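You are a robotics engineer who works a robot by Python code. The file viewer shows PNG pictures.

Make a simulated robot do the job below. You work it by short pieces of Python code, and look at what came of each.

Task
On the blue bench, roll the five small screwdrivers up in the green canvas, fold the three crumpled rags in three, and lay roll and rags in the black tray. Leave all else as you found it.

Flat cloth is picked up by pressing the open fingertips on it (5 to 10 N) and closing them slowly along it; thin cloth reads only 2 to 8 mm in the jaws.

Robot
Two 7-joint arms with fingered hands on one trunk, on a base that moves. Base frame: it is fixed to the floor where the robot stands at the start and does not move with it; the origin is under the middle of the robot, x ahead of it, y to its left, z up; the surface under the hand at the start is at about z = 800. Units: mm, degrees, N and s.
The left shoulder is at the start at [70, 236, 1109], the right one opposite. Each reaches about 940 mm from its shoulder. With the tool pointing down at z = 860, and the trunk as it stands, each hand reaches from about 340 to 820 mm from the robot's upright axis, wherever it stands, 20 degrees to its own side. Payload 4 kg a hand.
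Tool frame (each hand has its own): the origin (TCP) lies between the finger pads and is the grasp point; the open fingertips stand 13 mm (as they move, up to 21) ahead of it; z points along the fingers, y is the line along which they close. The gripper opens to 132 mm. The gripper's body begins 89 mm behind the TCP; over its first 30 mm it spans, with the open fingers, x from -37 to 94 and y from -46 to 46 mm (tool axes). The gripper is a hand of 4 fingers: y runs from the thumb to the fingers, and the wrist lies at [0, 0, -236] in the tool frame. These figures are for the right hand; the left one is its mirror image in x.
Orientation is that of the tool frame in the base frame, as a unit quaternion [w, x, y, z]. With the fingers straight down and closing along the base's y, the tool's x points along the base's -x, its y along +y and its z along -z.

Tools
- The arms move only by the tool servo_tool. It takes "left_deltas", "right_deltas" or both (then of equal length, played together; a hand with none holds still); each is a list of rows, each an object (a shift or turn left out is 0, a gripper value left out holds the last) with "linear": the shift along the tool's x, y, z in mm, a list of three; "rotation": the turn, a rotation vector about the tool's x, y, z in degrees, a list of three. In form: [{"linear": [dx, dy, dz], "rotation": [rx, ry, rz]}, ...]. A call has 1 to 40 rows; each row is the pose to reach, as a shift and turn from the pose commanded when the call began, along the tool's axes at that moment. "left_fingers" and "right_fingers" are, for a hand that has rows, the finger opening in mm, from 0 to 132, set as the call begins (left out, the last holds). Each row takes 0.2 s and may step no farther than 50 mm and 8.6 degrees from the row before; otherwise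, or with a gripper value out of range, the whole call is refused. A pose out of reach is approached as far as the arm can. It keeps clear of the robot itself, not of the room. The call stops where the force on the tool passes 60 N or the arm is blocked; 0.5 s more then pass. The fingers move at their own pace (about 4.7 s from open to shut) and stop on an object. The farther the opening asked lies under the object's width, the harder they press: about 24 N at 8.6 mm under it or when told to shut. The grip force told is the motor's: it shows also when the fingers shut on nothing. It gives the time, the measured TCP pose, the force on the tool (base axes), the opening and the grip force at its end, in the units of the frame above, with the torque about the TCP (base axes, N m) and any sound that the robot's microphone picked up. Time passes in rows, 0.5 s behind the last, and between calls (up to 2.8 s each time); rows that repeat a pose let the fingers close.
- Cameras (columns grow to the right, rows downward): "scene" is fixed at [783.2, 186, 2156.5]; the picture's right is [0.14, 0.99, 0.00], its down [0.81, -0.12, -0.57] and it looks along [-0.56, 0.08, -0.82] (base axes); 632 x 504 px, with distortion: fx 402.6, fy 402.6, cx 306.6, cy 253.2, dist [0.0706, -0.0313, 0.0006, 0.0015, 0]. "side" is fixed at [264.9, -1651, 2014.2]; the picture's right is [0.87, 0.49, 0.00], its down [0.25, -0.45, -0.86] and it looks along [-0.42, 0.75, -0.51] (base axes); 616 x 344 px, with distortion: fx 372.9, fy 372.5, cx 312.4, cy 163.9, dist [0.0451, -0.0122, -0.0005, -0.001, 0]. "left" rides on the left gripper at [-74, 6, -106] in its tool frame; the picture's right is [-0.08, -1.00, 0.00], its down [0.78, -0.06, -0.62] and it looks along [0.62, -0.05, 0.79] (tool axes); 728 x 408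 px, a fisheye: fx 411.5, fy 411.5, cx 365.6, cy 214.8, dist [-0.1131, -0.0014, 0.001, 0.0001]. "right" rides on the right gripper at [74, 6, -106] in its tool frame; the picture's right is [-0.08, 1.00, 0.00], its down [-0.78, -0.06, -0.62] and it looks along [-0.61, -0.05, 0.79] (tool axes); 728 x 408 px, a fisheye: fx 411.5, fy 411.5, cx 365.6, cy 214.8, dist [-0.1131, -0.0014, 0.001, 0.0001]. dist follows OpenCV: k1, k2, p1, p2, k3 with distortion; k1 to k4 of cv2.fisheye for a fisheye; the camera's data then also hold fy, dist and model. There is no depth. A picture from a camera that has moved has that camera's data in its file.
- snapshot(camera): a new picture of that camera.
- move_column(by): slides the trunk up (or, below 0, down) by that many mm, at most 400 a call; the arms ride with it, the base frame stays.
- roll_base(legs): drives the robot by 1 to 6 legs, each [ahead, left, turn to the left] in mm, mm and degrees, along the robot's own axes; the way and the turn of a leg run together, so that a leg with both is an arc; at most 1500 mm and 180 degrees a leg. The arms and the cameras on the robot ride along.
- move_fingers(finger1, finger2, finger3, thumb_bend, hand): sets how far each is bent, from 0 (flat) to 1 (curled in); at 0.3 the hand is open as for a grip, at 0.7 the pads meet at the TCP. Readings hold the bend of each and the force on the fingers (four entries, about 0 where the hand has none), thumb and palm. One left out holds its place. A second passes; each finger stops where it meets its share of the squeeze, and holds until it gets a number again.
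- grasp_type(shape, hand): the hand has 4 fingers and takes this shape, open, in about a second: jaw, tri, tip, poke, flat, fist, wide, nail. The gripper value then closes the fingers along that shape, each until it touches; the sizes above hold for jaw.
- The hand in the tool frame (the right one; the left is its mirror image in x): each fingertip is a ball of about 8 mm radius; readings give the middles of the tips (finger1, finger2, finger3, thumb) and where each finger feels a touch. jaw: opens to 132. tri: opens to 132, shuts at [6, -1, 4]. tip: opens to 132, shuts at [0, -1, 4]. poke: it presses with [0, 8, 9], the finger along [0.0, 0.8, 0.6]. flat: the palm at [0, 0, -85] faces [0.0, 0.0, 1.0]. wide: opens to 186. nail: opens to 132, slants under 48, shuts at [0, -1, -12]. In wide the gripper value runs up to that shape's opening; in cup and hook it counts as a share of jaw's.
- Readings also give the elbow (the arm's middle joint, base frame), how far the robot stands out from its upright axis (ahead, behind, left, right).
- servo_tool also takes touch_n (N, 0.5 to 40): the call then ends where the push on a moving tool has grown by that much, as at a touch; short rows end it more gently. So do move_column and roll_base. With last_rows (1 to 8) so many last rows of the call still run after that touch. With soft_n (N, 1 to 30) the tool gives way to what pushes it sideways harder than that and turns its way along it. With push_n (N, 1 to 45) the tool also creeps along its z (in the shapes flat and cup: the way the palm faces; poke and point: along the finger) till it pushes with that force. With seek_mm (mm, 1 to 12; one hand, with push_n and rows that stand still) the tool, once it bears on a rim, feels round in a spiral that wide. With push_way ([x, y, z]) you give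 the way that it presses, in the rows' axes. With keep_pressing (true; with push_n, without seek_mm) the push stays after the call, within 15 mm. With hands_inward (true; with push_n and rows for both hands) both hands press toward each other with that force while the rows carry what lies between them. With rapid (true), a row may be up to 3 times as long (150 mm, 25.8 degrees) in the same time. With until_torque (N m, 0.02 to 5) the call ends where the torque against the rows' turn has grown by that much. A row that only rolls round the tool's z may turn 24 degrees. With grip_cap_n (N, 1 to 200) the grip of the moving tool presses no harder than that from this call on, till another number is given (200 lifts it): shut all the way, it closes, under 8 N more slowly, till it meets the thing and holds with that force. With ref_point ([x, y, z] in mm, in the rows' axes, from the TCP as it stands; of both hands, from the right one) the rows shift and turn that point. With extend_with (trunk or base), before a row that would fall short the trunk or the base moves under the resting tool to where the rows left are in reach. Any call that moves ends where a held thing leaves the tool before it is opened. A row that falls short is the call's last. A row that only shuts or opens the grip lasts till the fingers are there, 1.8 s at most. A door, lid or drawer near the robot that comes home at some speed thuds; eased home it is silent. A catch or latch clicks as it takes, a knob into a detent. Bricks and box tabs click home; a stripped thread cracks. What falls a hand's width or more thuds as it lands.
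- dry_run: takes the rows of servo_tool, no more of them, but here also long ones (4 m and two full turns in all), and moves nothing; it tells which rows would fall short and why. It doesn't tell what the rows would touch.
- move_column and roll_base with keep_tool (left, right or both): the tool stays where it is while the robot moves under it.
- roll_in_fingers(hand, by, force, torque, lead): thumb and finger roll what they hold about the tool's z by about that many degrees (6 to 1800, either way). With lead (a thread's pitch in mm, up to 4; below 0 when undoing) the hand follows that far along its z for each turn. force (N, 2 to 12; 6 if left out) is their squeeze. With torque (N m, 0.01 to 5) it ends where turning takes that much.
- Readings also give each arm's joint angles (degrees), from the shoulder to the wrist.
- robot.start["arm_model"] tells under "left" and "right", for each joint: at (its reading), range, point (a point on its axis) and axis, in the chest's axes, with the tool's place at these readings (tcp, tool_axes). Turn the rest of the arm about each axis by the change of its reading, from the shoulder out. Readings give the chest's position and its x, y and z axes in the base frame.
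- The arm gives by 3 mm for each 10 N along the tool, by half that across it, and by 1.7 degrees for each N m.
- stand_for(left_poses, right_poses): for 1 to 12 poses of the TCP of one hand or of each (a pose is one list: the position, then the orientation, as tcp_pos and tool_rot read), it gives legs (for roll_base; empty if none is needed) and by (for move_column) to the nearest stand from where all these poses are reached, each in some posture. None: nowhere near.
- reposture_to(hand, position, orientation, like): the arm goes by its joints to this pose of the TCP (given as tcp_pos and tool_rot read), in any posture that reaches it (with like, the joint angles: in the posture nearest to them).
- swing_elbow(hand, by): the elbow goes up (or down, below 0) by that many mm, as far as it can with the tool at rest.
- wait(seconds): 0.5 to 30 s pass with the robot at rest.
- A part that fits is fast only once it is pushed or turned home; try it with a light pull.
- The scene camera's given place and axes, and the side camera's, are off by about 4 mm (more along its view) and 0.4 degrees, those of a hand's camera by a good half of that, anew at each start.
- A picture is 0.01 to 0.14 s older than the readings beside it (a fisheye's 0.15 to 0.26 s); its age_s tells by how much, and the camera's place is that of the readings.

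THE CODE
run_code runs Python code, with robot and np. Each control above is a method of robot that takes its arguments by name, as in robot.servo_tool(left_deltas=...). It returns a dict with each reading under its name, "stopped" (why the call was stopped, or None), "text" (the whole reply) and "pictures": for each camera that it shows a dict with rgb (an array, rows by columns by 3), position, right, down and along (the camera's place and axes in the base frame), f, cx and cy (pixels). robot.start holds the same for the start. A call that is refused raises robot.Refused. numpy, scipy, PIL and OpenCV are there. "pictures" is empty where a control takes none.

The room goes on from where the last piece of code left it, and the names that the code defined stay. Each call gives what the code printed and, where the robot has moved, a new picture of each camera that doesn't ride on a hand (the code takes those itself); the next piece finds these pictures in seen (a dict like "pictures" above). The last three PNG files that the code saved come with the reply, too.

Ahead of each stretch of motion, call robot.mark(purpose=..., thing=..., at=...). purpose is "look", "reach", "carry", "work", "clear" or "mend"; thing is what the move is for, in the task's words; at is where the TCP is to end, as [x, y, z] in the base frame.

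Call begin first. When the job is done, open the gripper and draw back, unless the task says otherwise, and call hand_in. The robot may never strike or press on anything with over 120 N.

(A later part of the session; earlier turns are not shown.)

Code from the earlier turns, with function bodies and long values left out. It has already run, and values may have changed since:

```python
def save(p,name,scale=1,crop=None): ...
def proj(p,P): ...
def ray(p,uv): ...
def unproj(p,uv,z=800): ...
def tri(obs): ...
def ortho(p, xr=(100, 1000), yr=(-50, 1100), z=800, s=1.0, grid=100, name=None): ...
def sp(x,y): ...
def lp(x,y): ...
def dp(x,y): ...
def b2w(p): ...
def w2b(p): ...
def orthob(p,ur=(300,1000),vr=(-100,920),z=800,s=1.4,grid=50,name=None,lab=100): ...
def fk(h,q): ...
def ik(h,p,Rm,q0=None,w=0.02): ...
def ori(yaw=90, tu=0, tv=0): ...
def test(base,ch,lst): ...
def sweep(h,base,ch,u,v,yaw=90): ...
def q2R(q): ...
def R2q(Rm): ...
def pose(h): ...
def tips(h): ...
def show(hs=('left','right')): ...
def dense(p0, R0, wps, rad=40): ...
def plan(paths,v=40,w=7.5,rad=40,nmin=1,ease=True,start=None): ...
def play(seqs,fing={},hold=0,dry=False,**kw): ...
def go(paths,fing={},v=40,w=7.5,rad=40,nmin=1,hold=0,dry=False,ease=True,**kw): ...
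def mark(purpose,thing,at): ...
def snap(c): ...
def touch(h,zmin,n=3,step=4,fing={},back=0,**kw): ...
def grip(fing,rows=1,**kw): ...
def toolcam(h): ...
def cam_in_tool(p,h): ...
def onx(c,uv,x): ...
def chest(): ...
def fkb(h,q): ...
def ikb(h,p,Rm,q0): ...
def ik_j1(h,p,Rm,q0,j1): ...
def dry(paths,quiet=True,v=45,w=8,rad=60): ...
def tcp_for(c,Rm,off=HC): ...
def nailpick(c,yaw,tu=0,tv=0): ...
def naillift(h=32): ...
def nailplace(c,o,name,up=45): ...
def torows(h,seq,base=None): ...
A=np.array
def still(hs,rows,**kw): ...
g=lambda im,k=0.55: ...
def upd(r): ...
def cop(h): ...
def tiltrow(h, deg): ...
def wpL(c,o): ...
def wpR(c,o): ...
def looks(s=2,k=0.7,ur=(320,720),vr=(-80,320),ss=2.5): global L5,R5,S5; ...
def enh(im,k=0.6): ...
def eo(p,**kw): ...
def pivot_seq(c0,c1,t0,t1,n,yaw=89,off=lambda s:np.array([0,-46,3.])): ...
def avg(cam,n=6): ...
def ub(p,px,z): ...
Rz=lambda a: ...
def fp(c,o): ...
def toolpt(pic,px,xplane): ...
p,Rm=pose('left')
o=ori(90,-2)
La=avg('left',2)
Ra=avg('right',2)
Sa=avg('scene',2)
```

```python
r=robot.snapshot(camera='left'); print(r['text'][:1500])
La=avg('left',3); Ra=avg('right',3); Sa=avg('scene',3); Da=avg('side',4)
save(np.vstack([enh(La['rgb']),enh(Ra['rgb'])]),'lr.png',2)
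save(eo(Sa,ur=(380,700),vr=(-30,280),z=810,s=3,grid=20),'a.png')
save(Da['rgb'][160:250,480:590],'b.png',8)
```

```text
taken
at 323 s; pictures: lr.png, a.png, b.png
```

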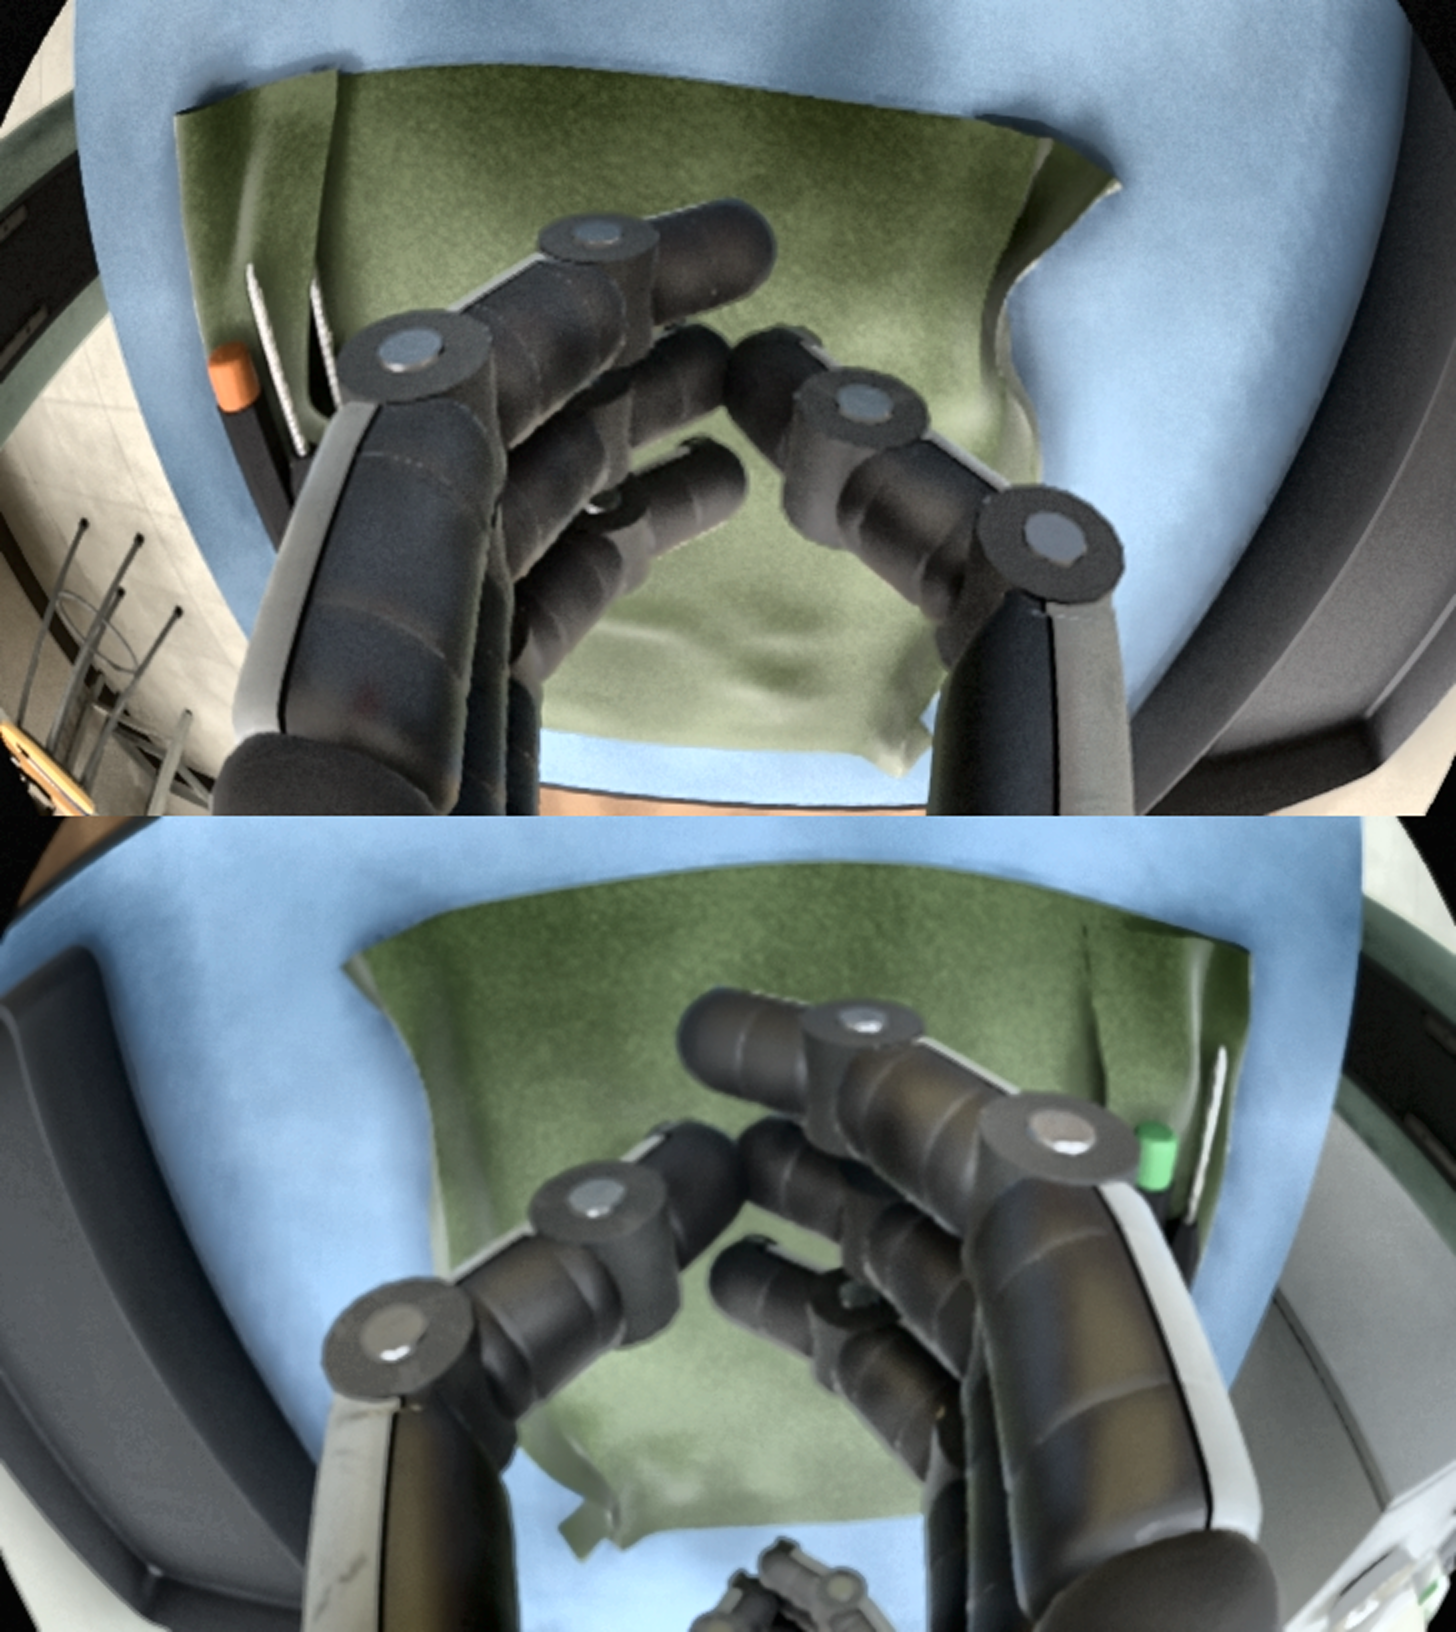

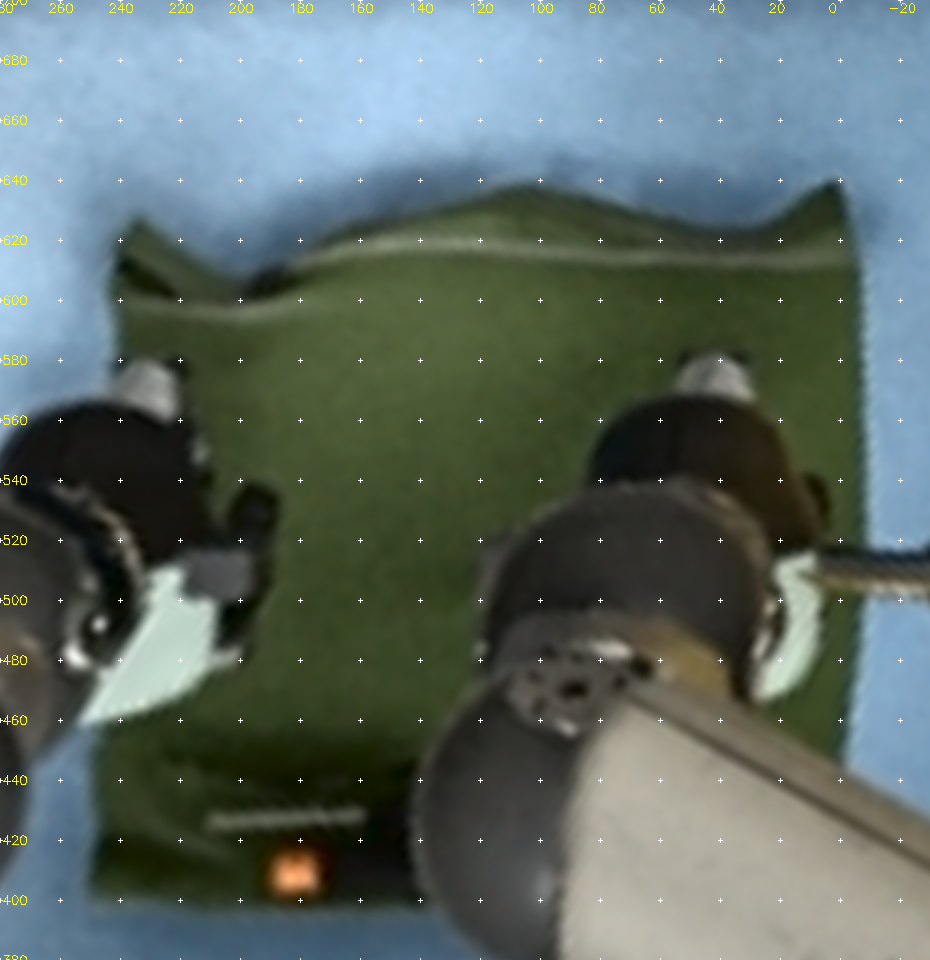

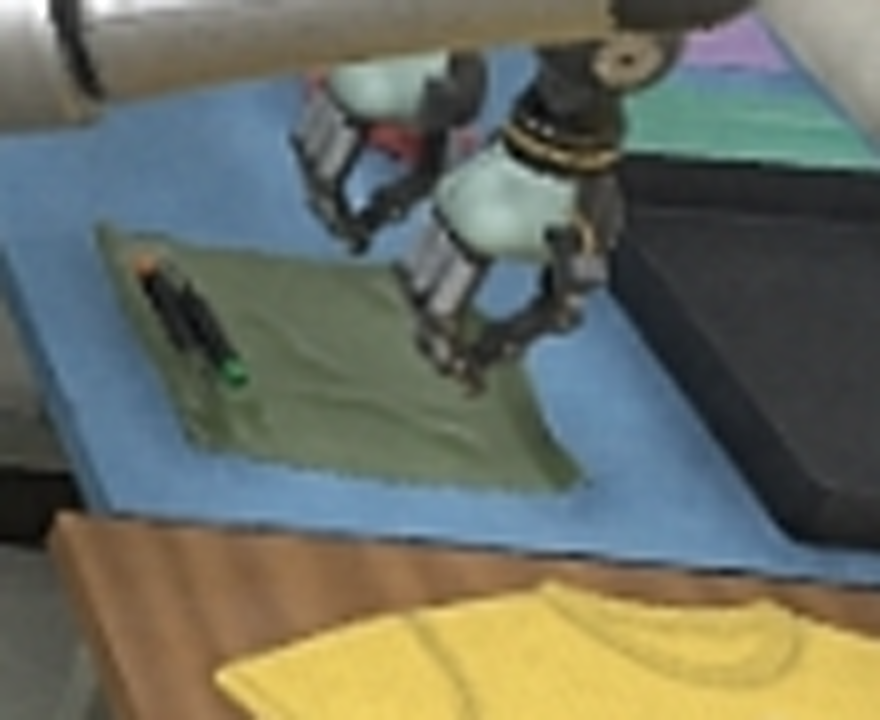

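```python
Sa=avg('scene',6)
rows=[]
for z in (800,812,824):
    rows.append(np.hstack([eo(P,ur=(570,680),vr=(-20,270),z=z,s=1.85,grid=20) for P in (La,Sa,Ra)]))
save(np.vstack(rows),'a.png')
save(np.hstack([enh(La['rgb'][40:408,440:620]),enh(Ra['rgb'][40:408,140:340])]),'b.png',3.5)
```

```text
at 325 s; pictures: a.png, b.png
```

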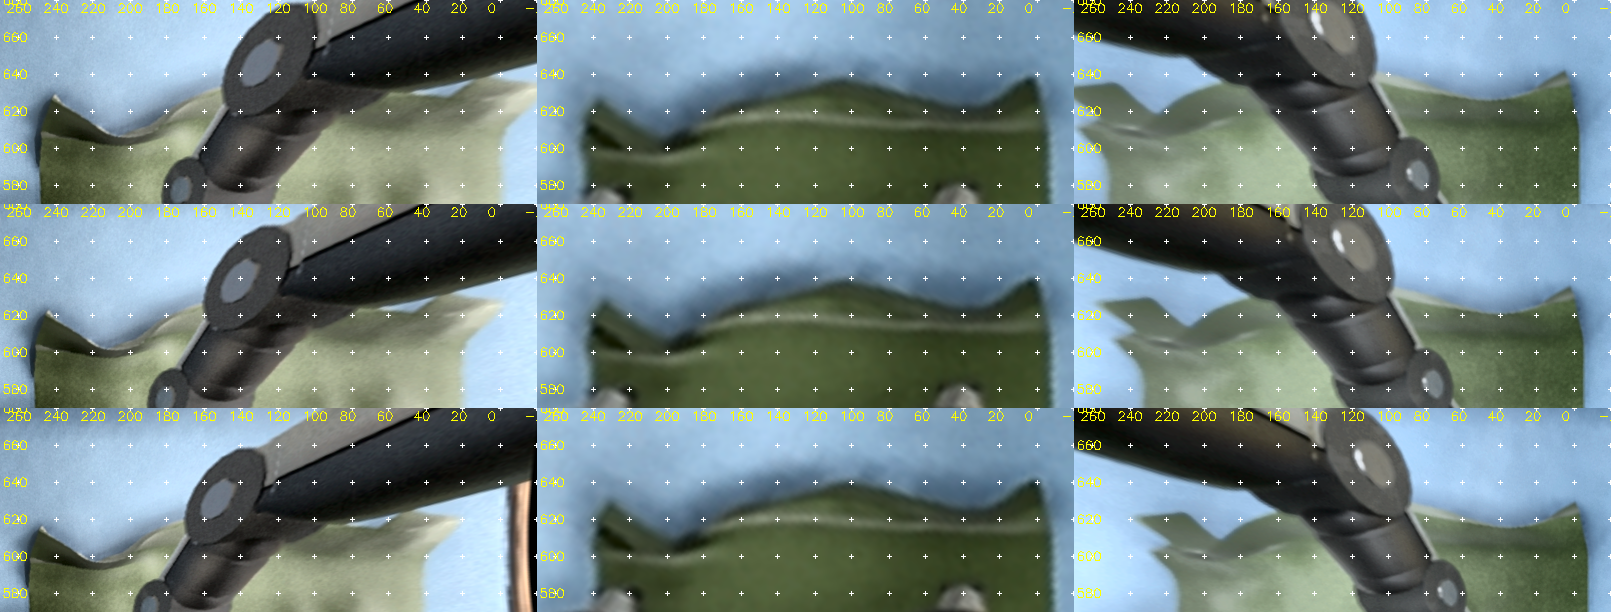

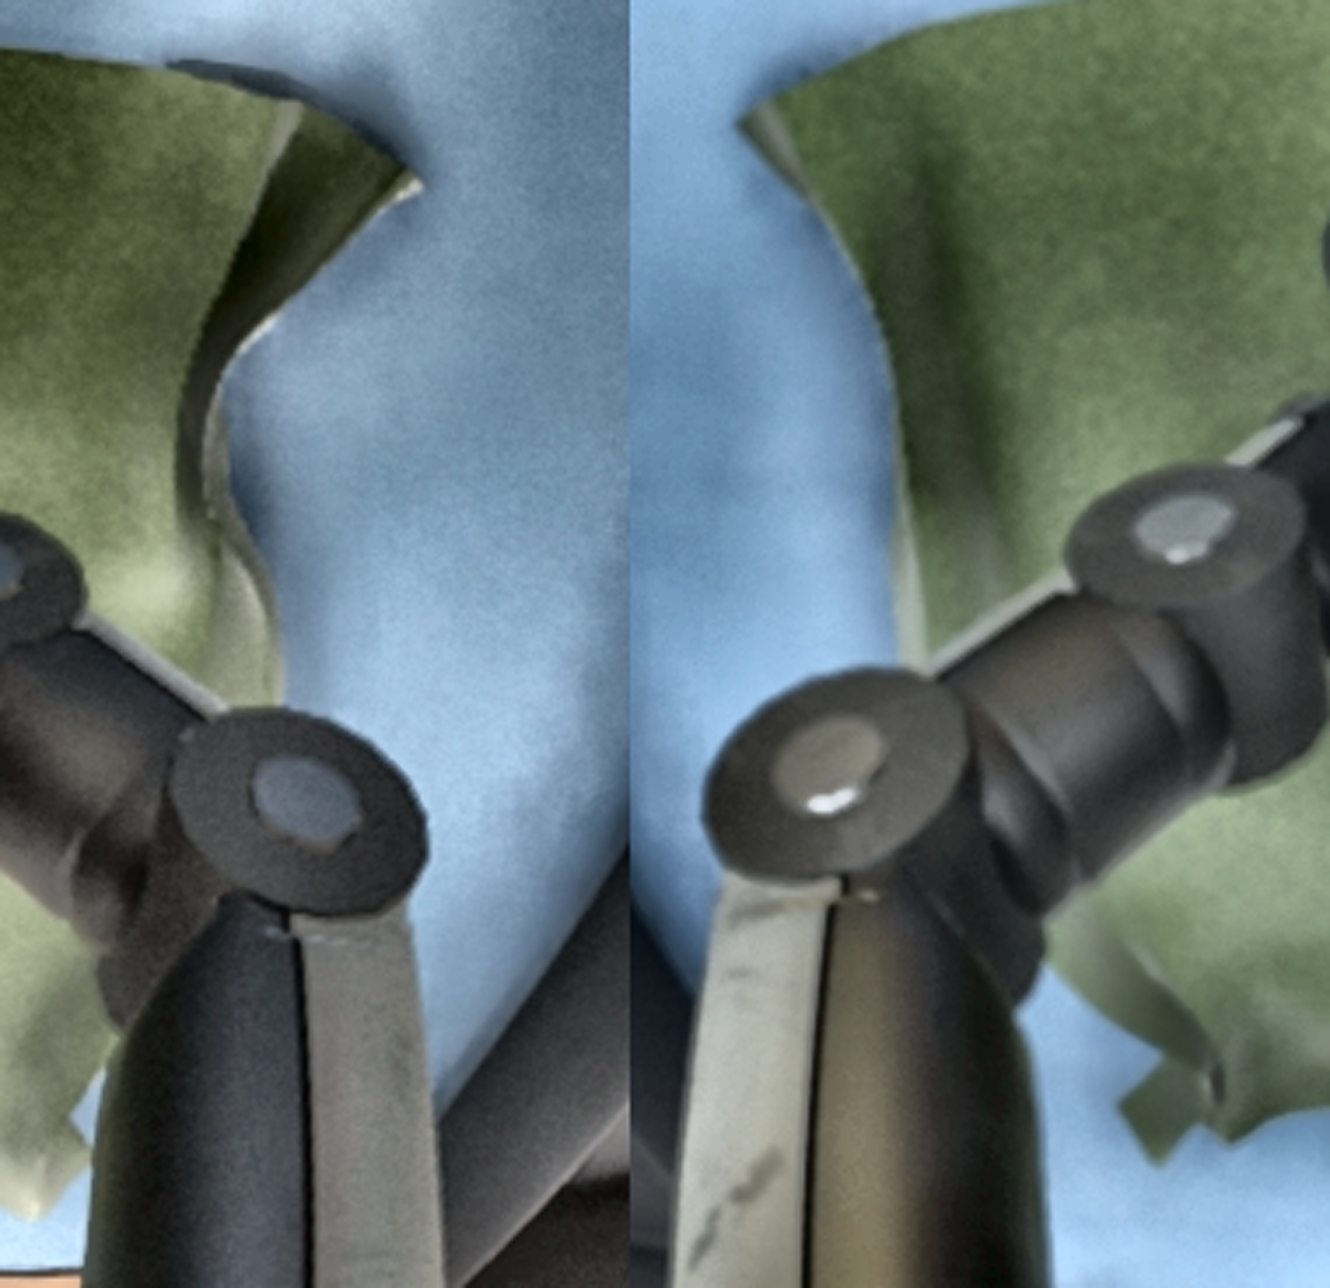

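```python
o=ori(90,0)
mark('mend','green canvas',(592,212,815))
go({'left':[(A([585,213,850.]),o),(A([591.5,212,836.]),o),(A([591.5,212,817.]),o)],'right':[(A([598,36,858.]),o),(A([606,37,840.]),o),(A([606,37,819.5]),o)]},fing={'left':38,'right':38},nmin=9,rad=10)
still(['left','right'],4,push_n=8.5); show(); print(cop('left'),cop('right'))
print(tips('left').round(1)); print(tips('right').round(1))
La=avg('left',2); Ra=avg('right',2)
save(np.vstack([enh(La['rgb']),enh(Ra['rgb'])]),'lr.png',2)
```

```text
t 327.9 stopped: None
left [591.5 212.4 814.4] z [-0.  0. -1.] y [-1.   -0.01  0.  ] F [-0.8  3.1  9.1] w 38.0 gf 0.0 ff [0.0, 0.0, 0.1, 0.1, 2.5, 0.0] q [108, 16, -120, 95, -64, 15, -12]
right [605.3  37.1 818.2] z [-0.  0. -1.] y [-1.  0.  0.] F [-0.2 -1.3  9.7] w 38.4 gf 0.1 ff [0.0, 0.1, 0.1, 0.1, 4.5, 0.0] q [112, 16, -126, 94, -59, 18, -13]
(array([-0.8,  3.1,  9.1]), array([-0.103,  0.094, -0.06 ]), array([-10., -11.])) (array([-0.2, -1.3,  9.7]), array([-0.039,  0.037,  0.06 ]), array([-4., -4.]))
[[564.5 235.1 809.1]
 [564.8 212.7 809.5]
 [564.5 189.5 809.6]
 [619.6 212.7 810.6]]
[[577.8  14.  812.7]
 [578.2  37.1 813.1]
 [577.7  60.5 813.7]
 [634.2  37.5 814. ]]
at 328 s; pictures: scene, side, lr.png
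```

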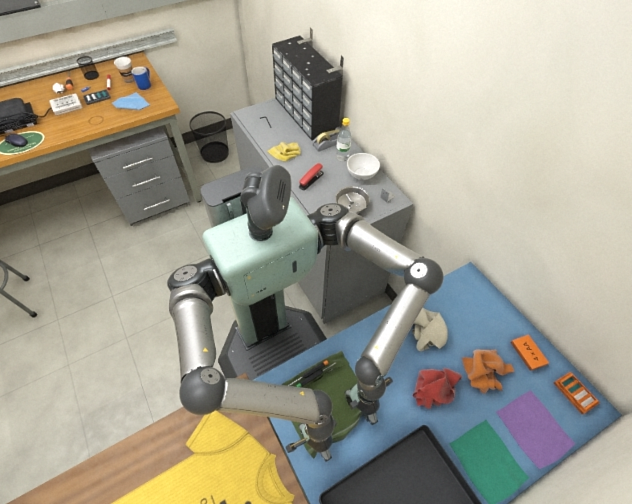

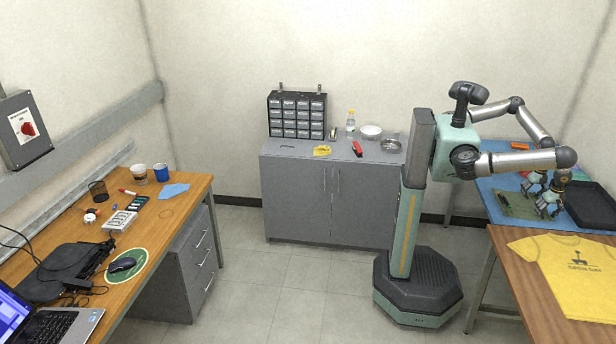

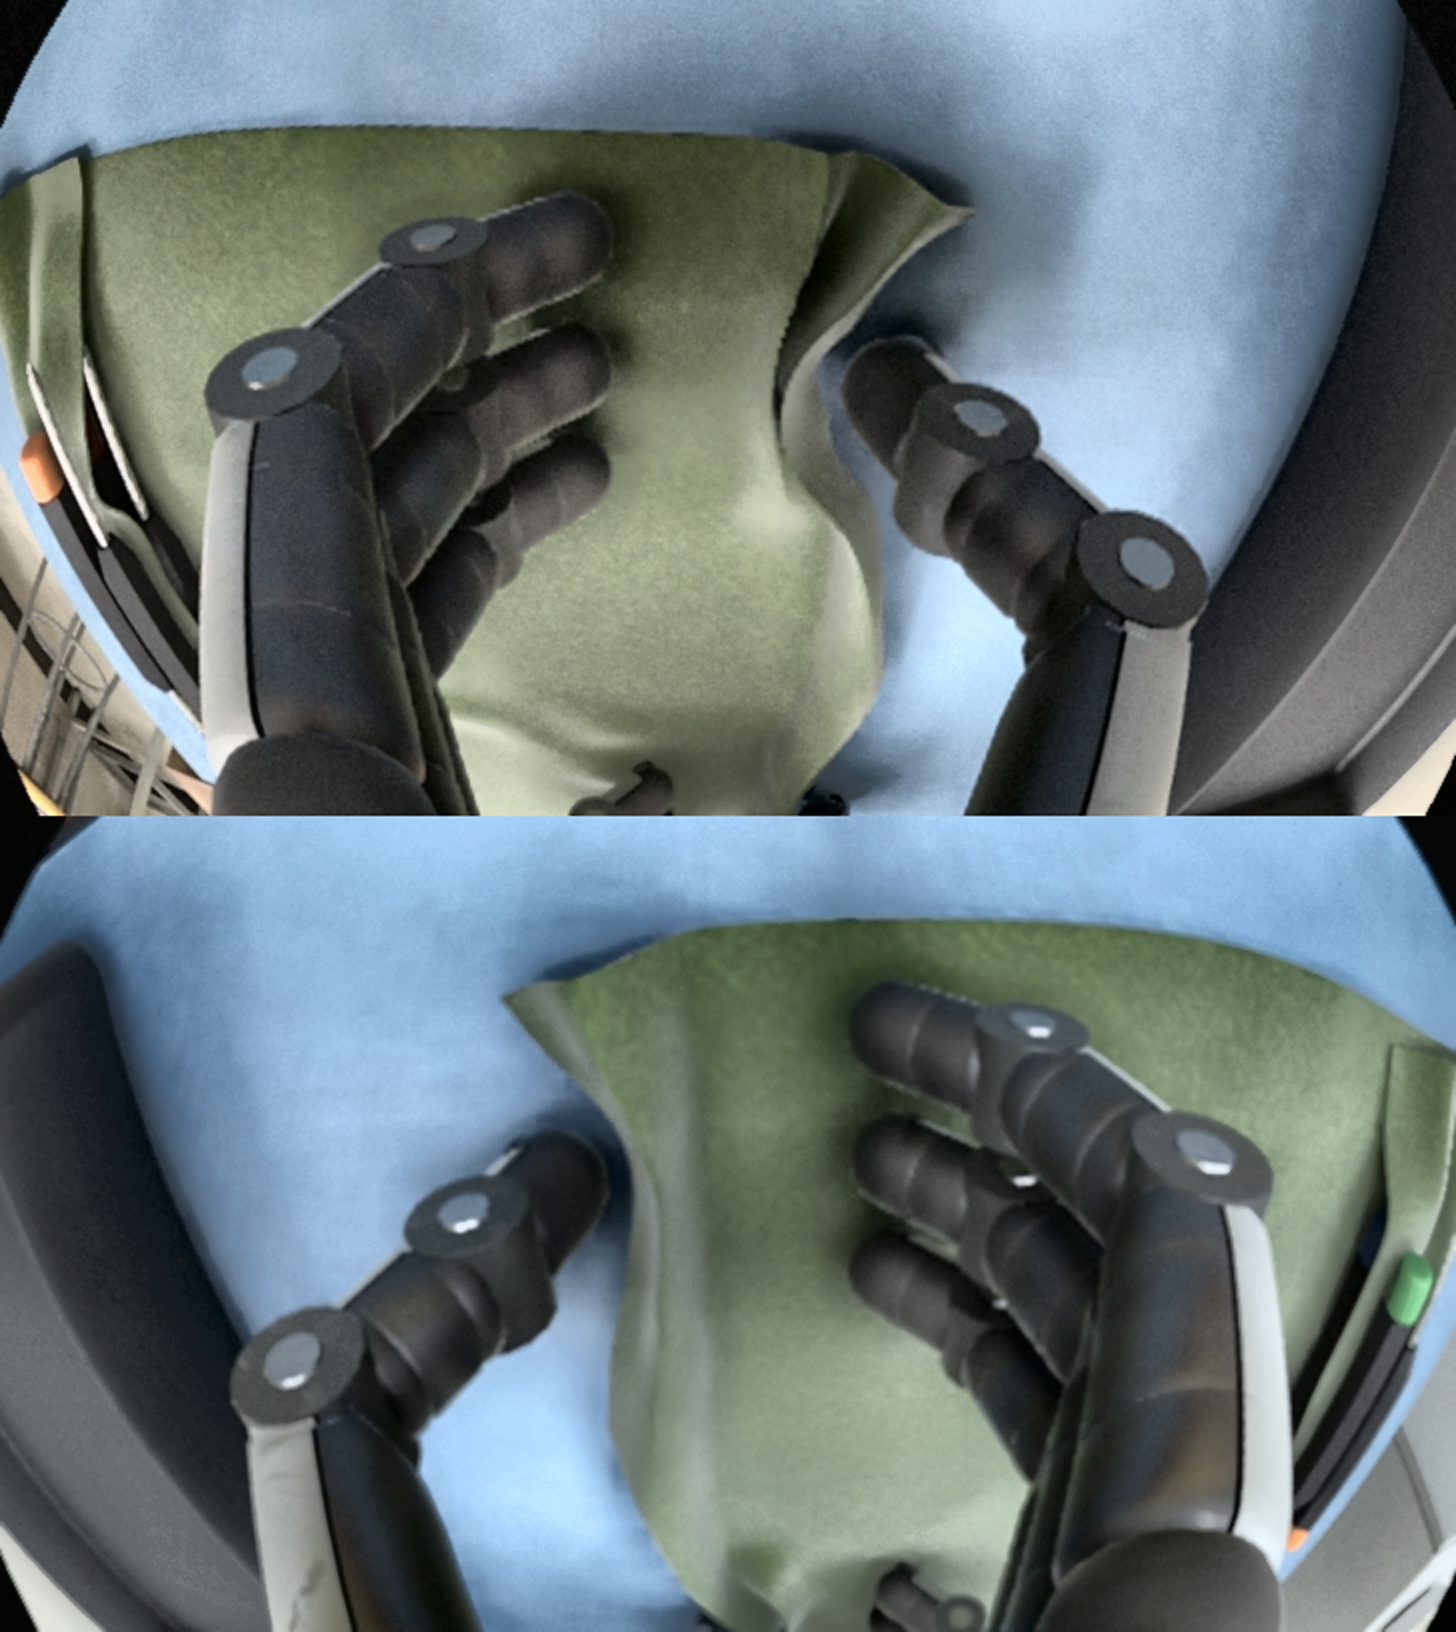

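```python
grip({'left':0,'right':0},rows=3,push_n=7.5,grip_cap_n=18); show()
print(tips('left').round(1)); print(tips('right').round(1))
La=avg('left',2); Ra=avg('right',2); Sa=avg('scene',2)
save(np.vstack([enh(La['rgb']),enh(Ra['rgb'])]),'lr.png',2)
save(eo(Sa,ur=(380,700),vr=(-30,280),z=815,s=3,grid=20),'a.png')
```

```text
t 331.3 stopped: None
left [593.3 211.8 813.8] z [-0.  0. -1.] y [-1.   -0.01  0.  ] F [2.8 0.6 7.5] w 4.6 gf 18.1 ff [0.0, 0.0, 0.0, 0.0, 0.1, 0.1] q [108, 16, -120, 95, -64, 15, -12]
right [605.3  37.3 816.6] z [-0.01  0.   -1.  ] y [-1.    0.    0.01] F [-1.2  0.3  7. ] w 0.0 gf 17.9 ff [0.0, 0.1, 0.1, 0.1, 0.0, 0.0] q [111, 16, -126, 94, -59, 18, -13]
[[581.6 234.8 812. ]
 [579.3 212.1 809. ]
 [579.7 189.  811.5]
 [595.9 211.5 811. ]]
[[598.3  14.9 814.9]
 [582.5  37.8 812.7]
 [611.1  60.3 813.9]
 [598.5  36.9 819.3]]
at 331 s; pictures: scene, side, lr.png, a.png
```

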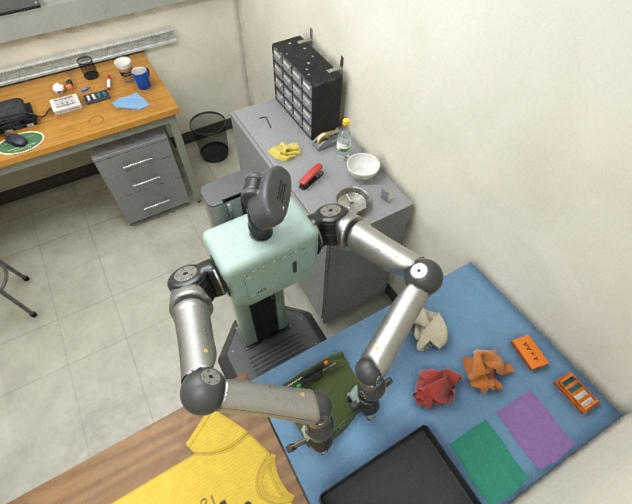

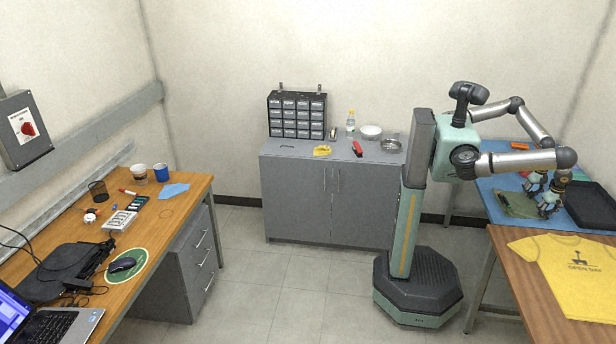

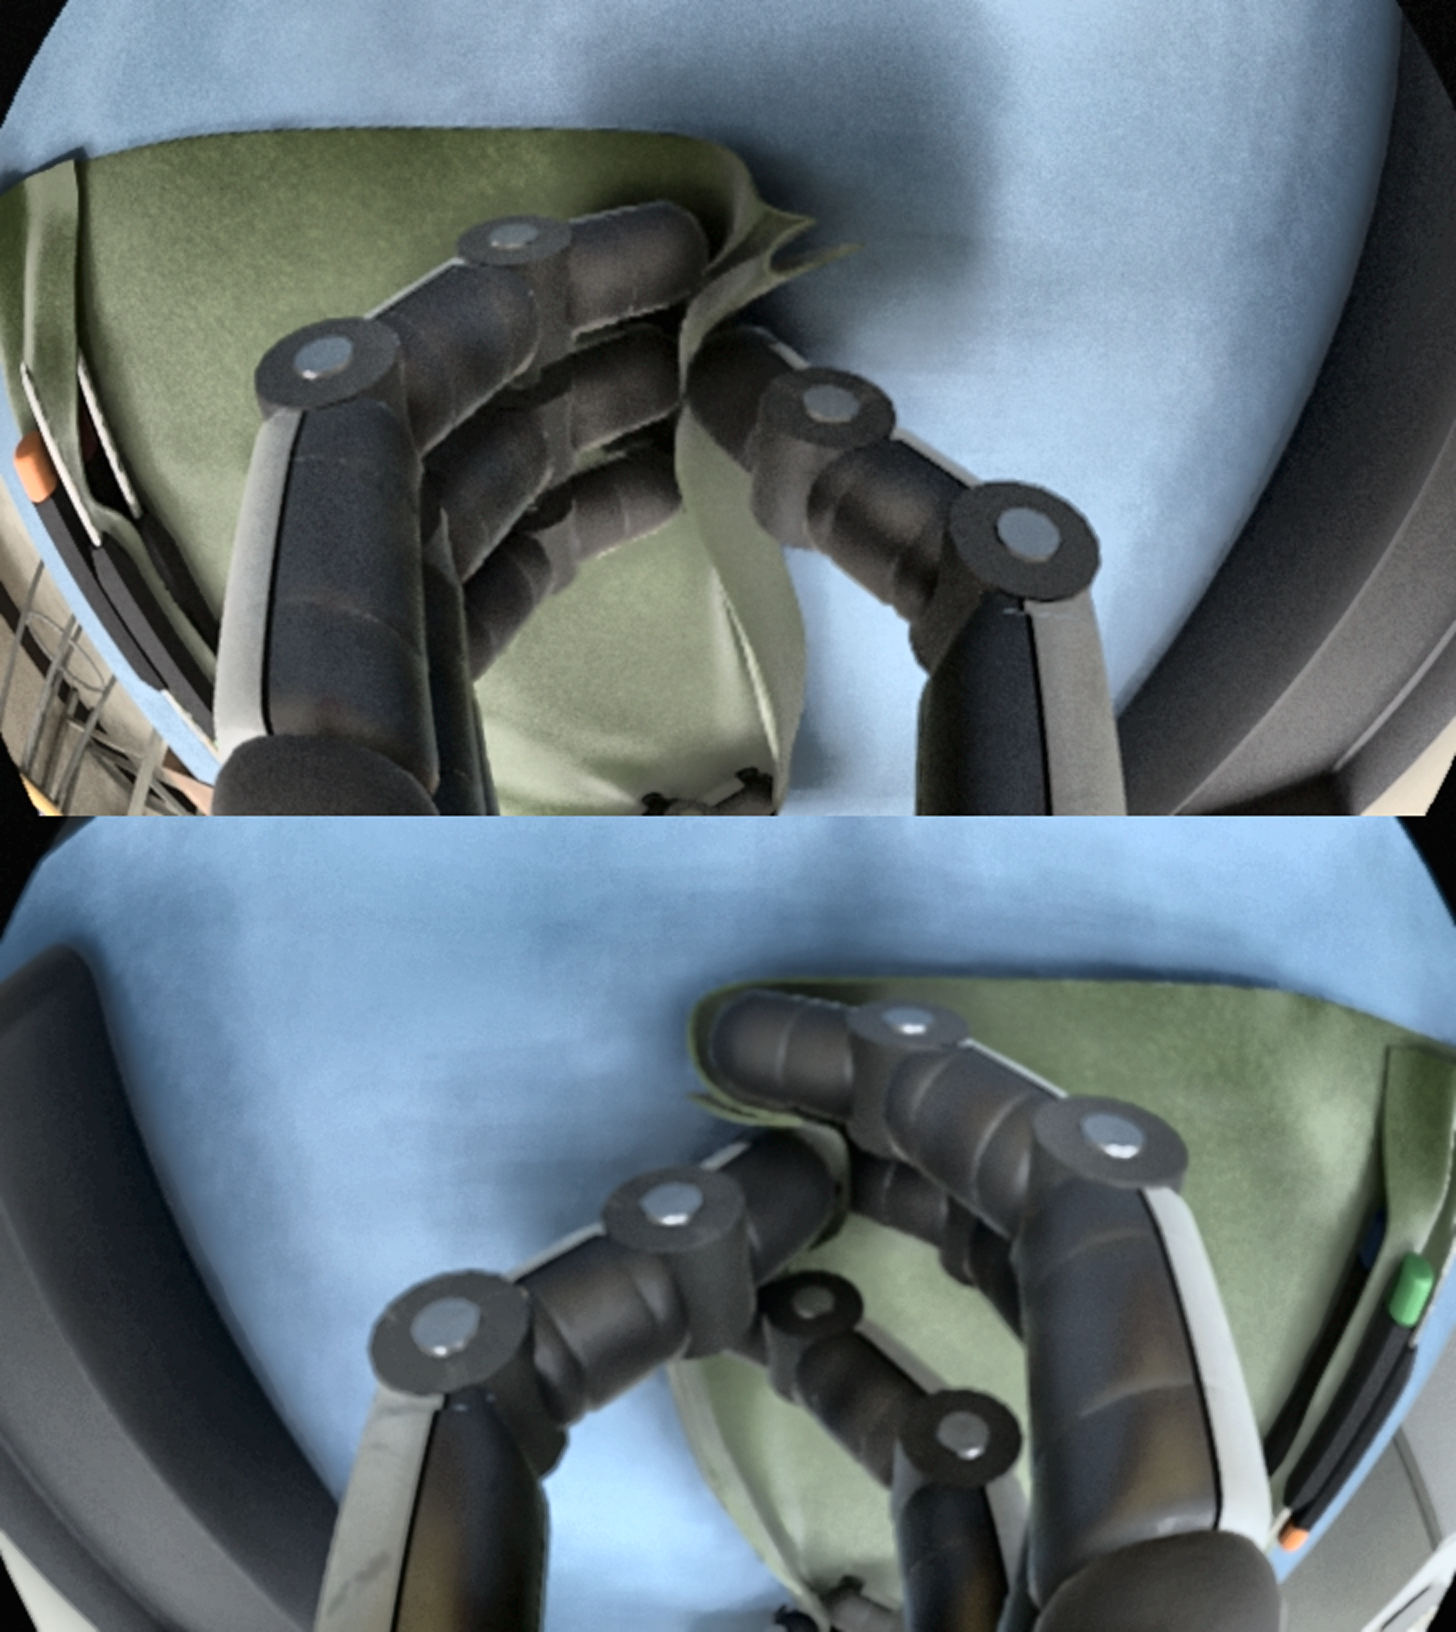

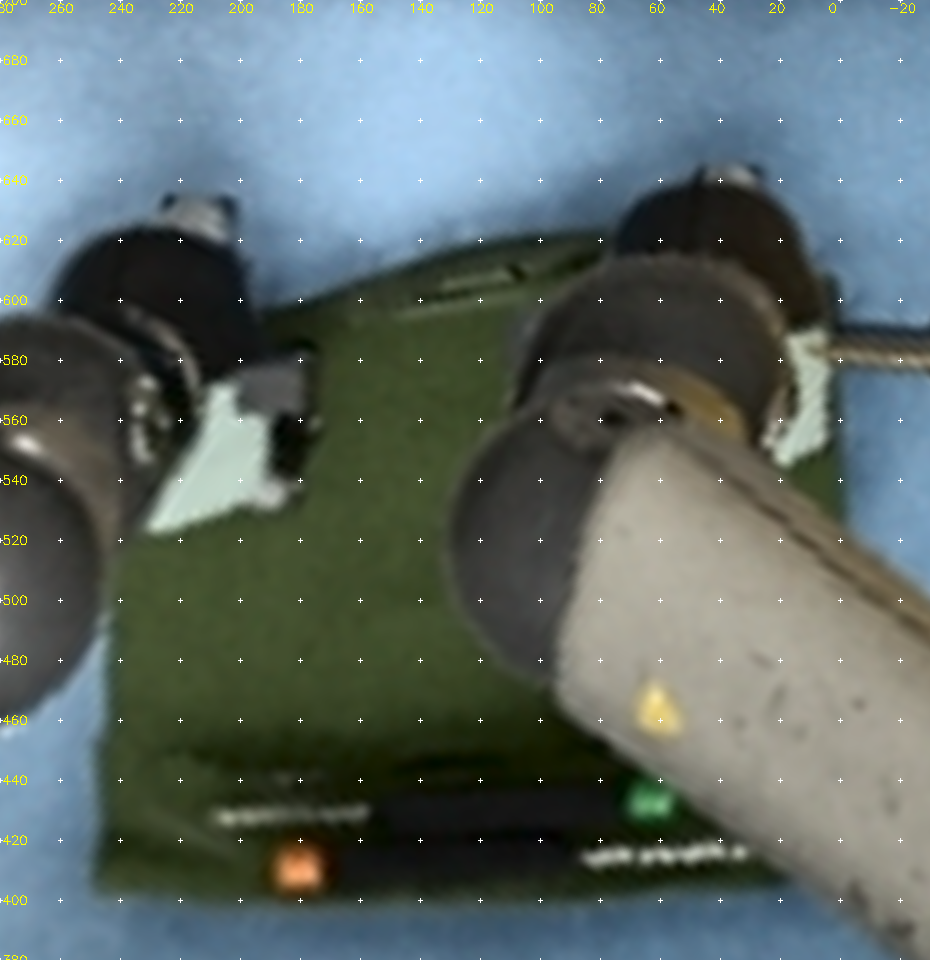

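```python
o=ori(90,0)
mark('work','green canvas',(350,210,860))
go({'left':[(A([591,208,822.]),o),(A([545,207,864.]),o)],'right':[(A([602,41,825.]),o),(A([550,42,871.]),o)]},fing={'left':0,'right':0},v=9,rad=6)
show(); print(tips('left').round(1)); print(tips('right').round(1))
La=avg('left',2); Ra=avg('right',2); Sa=avg('scene',2)
save(np.vstack([enh(La['rgb']),enh(Ra['rgb'])]),'lr.png',2)
```

```text
t 334.0 stopped: None
left [543.6 207.9 860.5] z [-0.  0. -1.] y [-1.  0.  0.] F [-0.3  0.1 -0.3] w 3.4 gf 18.1 ff [0.0, 0.0, 0.0, 0.0, 0.0, 0.0] q [113, 20, -115, 108, -68, 15, -4]
right [550.8  41.1 867.6] z [ 0.  0. -1.] y [-1.  0.  0.] F [ 0.1  0.5 -1.2] w 0.0 gf 17.9 ff [0.1, 0.1, 0.0, 0.1, 0.0, 0.0] q [118, 20, -120, 108, -63, 18, -5]
[[532.  231.  858.7]
 [529.4 207.6 855.5]
 [530.4 185.1 858.2]
 [544.5 207.9 859.1]]
[[545.6  18.  865.8]
 [528.1  41.5 863.6]
 [559.7  64.4 867.1]
 [544.   40.7 870.3]]
at 334 s; pictures: scene, side, lr.png
```

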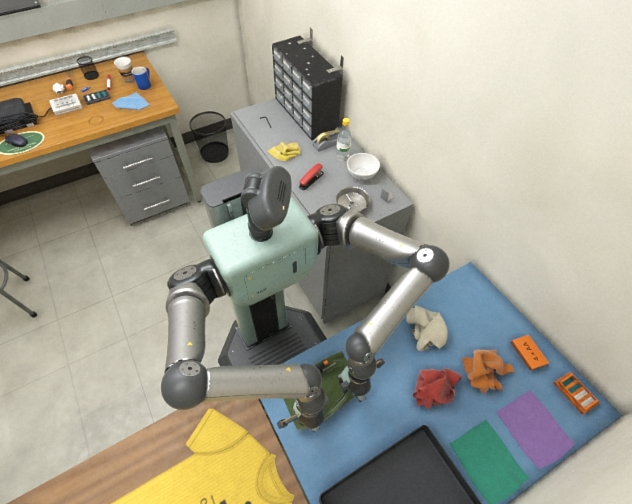

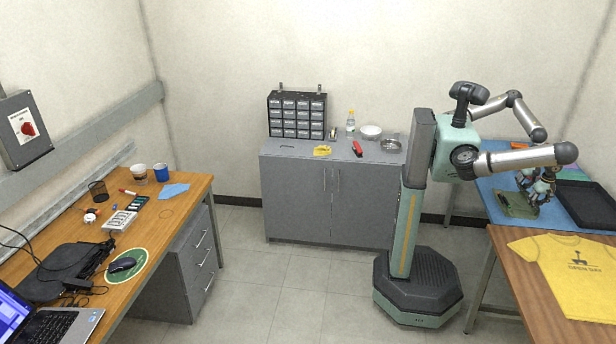

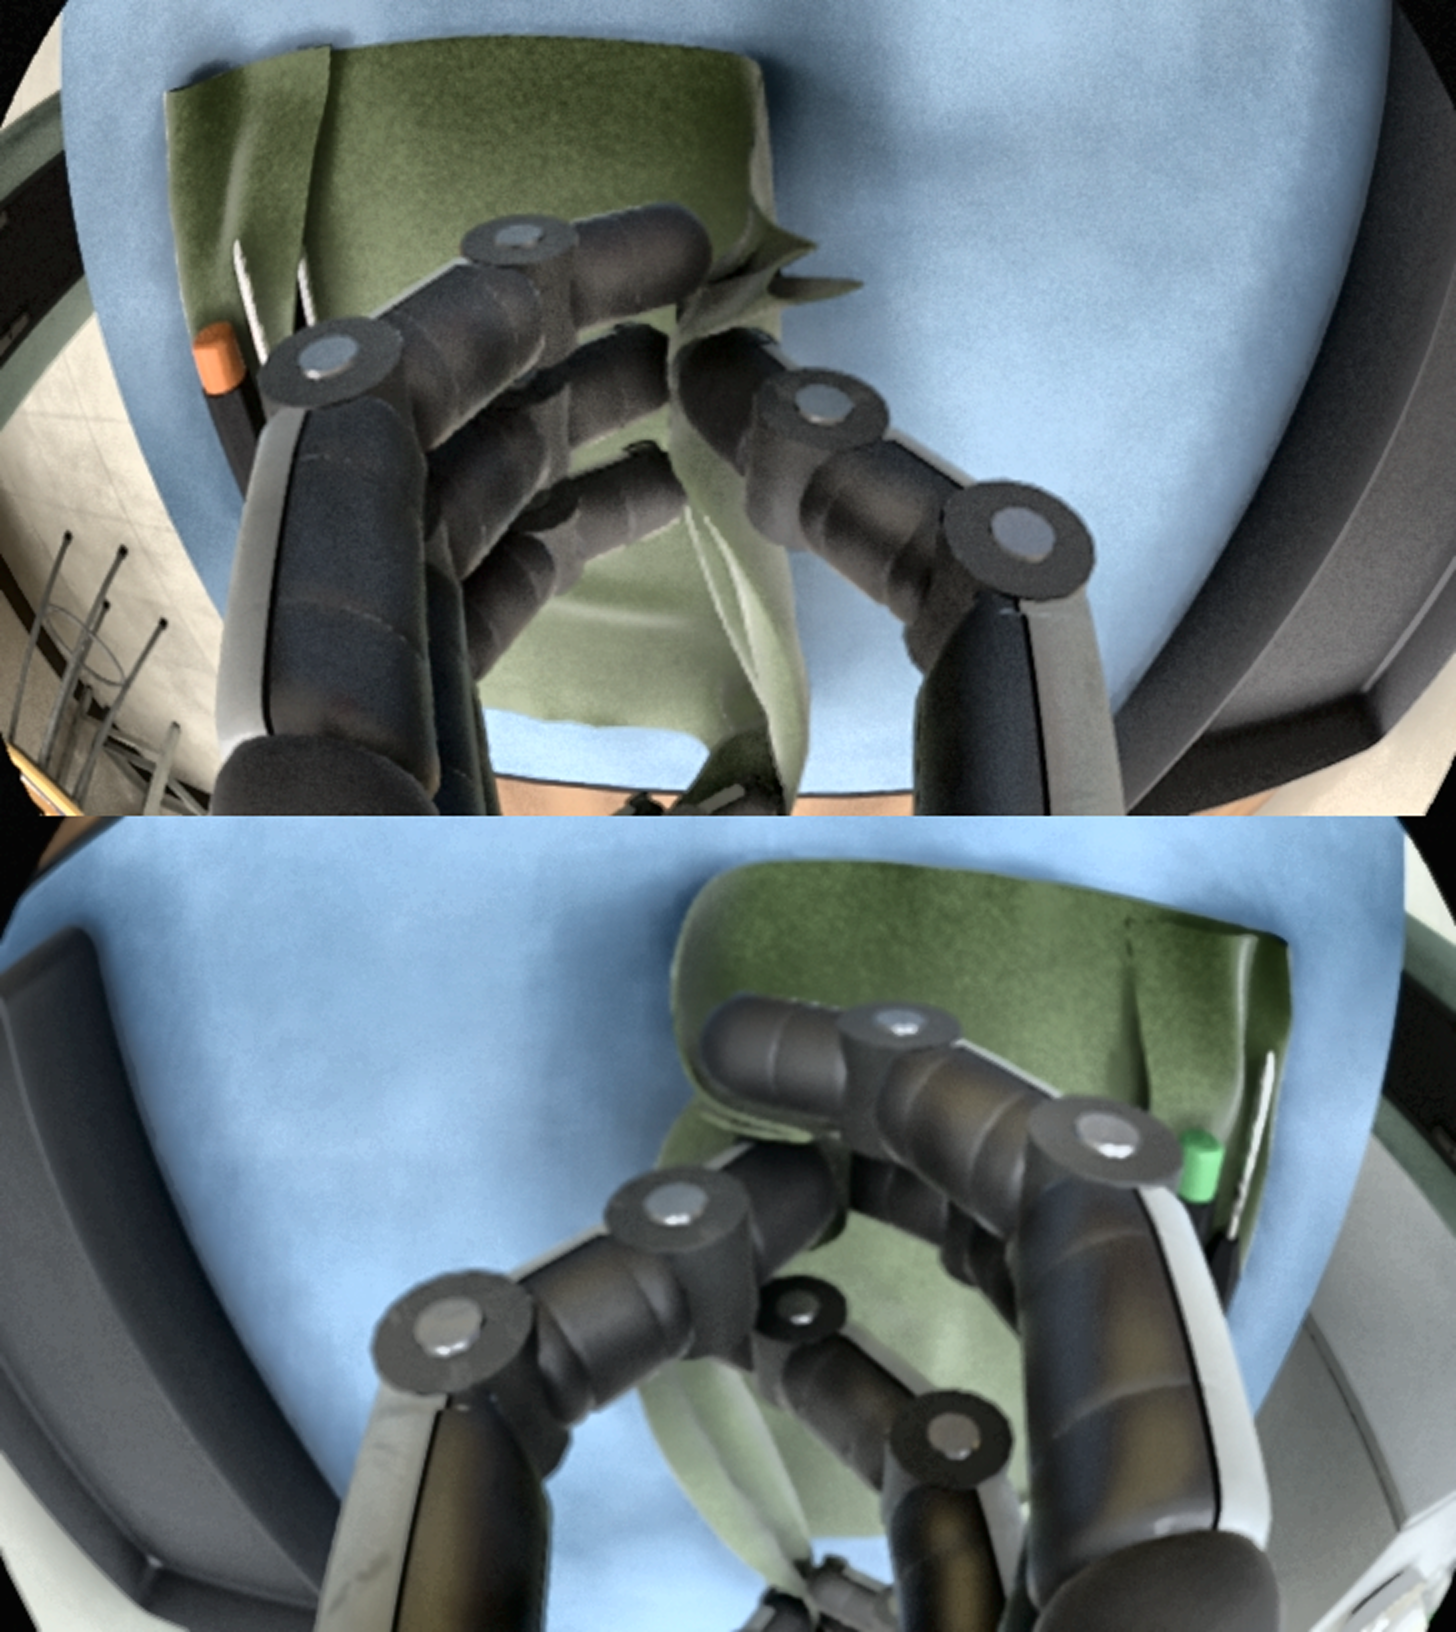

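```python
o=ori(90,0)
go({'left':[(A([466,203,936.]),o)],'right':[(A([474,36,942.]),o)]},fing={'left':0,'right':0},v=11)
show(); print(tips('left').round(1)); print(tips('right').round(1))
La=avg('left',2); Ra=avg('right',2); Sa=avg('scene',2); Da=avg('side',3)
save(np.vstack([enh(La['rgb']),enh(Ra['rgb'])]),'lr.png',2)
save(Da['rgb'][150:240,470:580],'b.png',8)
```

```text
t 336.8 stopped: None
left [465.3 203.4 935.8] z [ 0. -0. -1.] y [-1.  0. -0.] F [-0.2 -0.  -0.2] w 3.4 gf 18.0 ff [0.0, 0.0, 0.0, 0.0, 0.1, 0.1] q [122, 24, -106, 124, -72, 22, 9]
right [473.4  36.1 941.8] z [ 0.  0. -1.] y [-1. -0.  0.] F [ 0.1  0.5 -1.7] w 0.0 gf 17.7 ff [0.0, 0.0, 0.0, 0.0, 0.0, 0.0] q [128, 26, -113, 124, -67, 24, 6]
[[453.8 226.5 933.8]
 [451.1 203.1 930.8]
 [452.2 180.6 933.5]
 [466.2 203.4 934.4]]
[[468.2  12.9 940. ]
 [450.7  36.4 937.8]
 [482.2  59.4 941.3]
 [466.6  35.6 944.5]]
at 338 s; pictures: scene, side, lr.png, b.png
```

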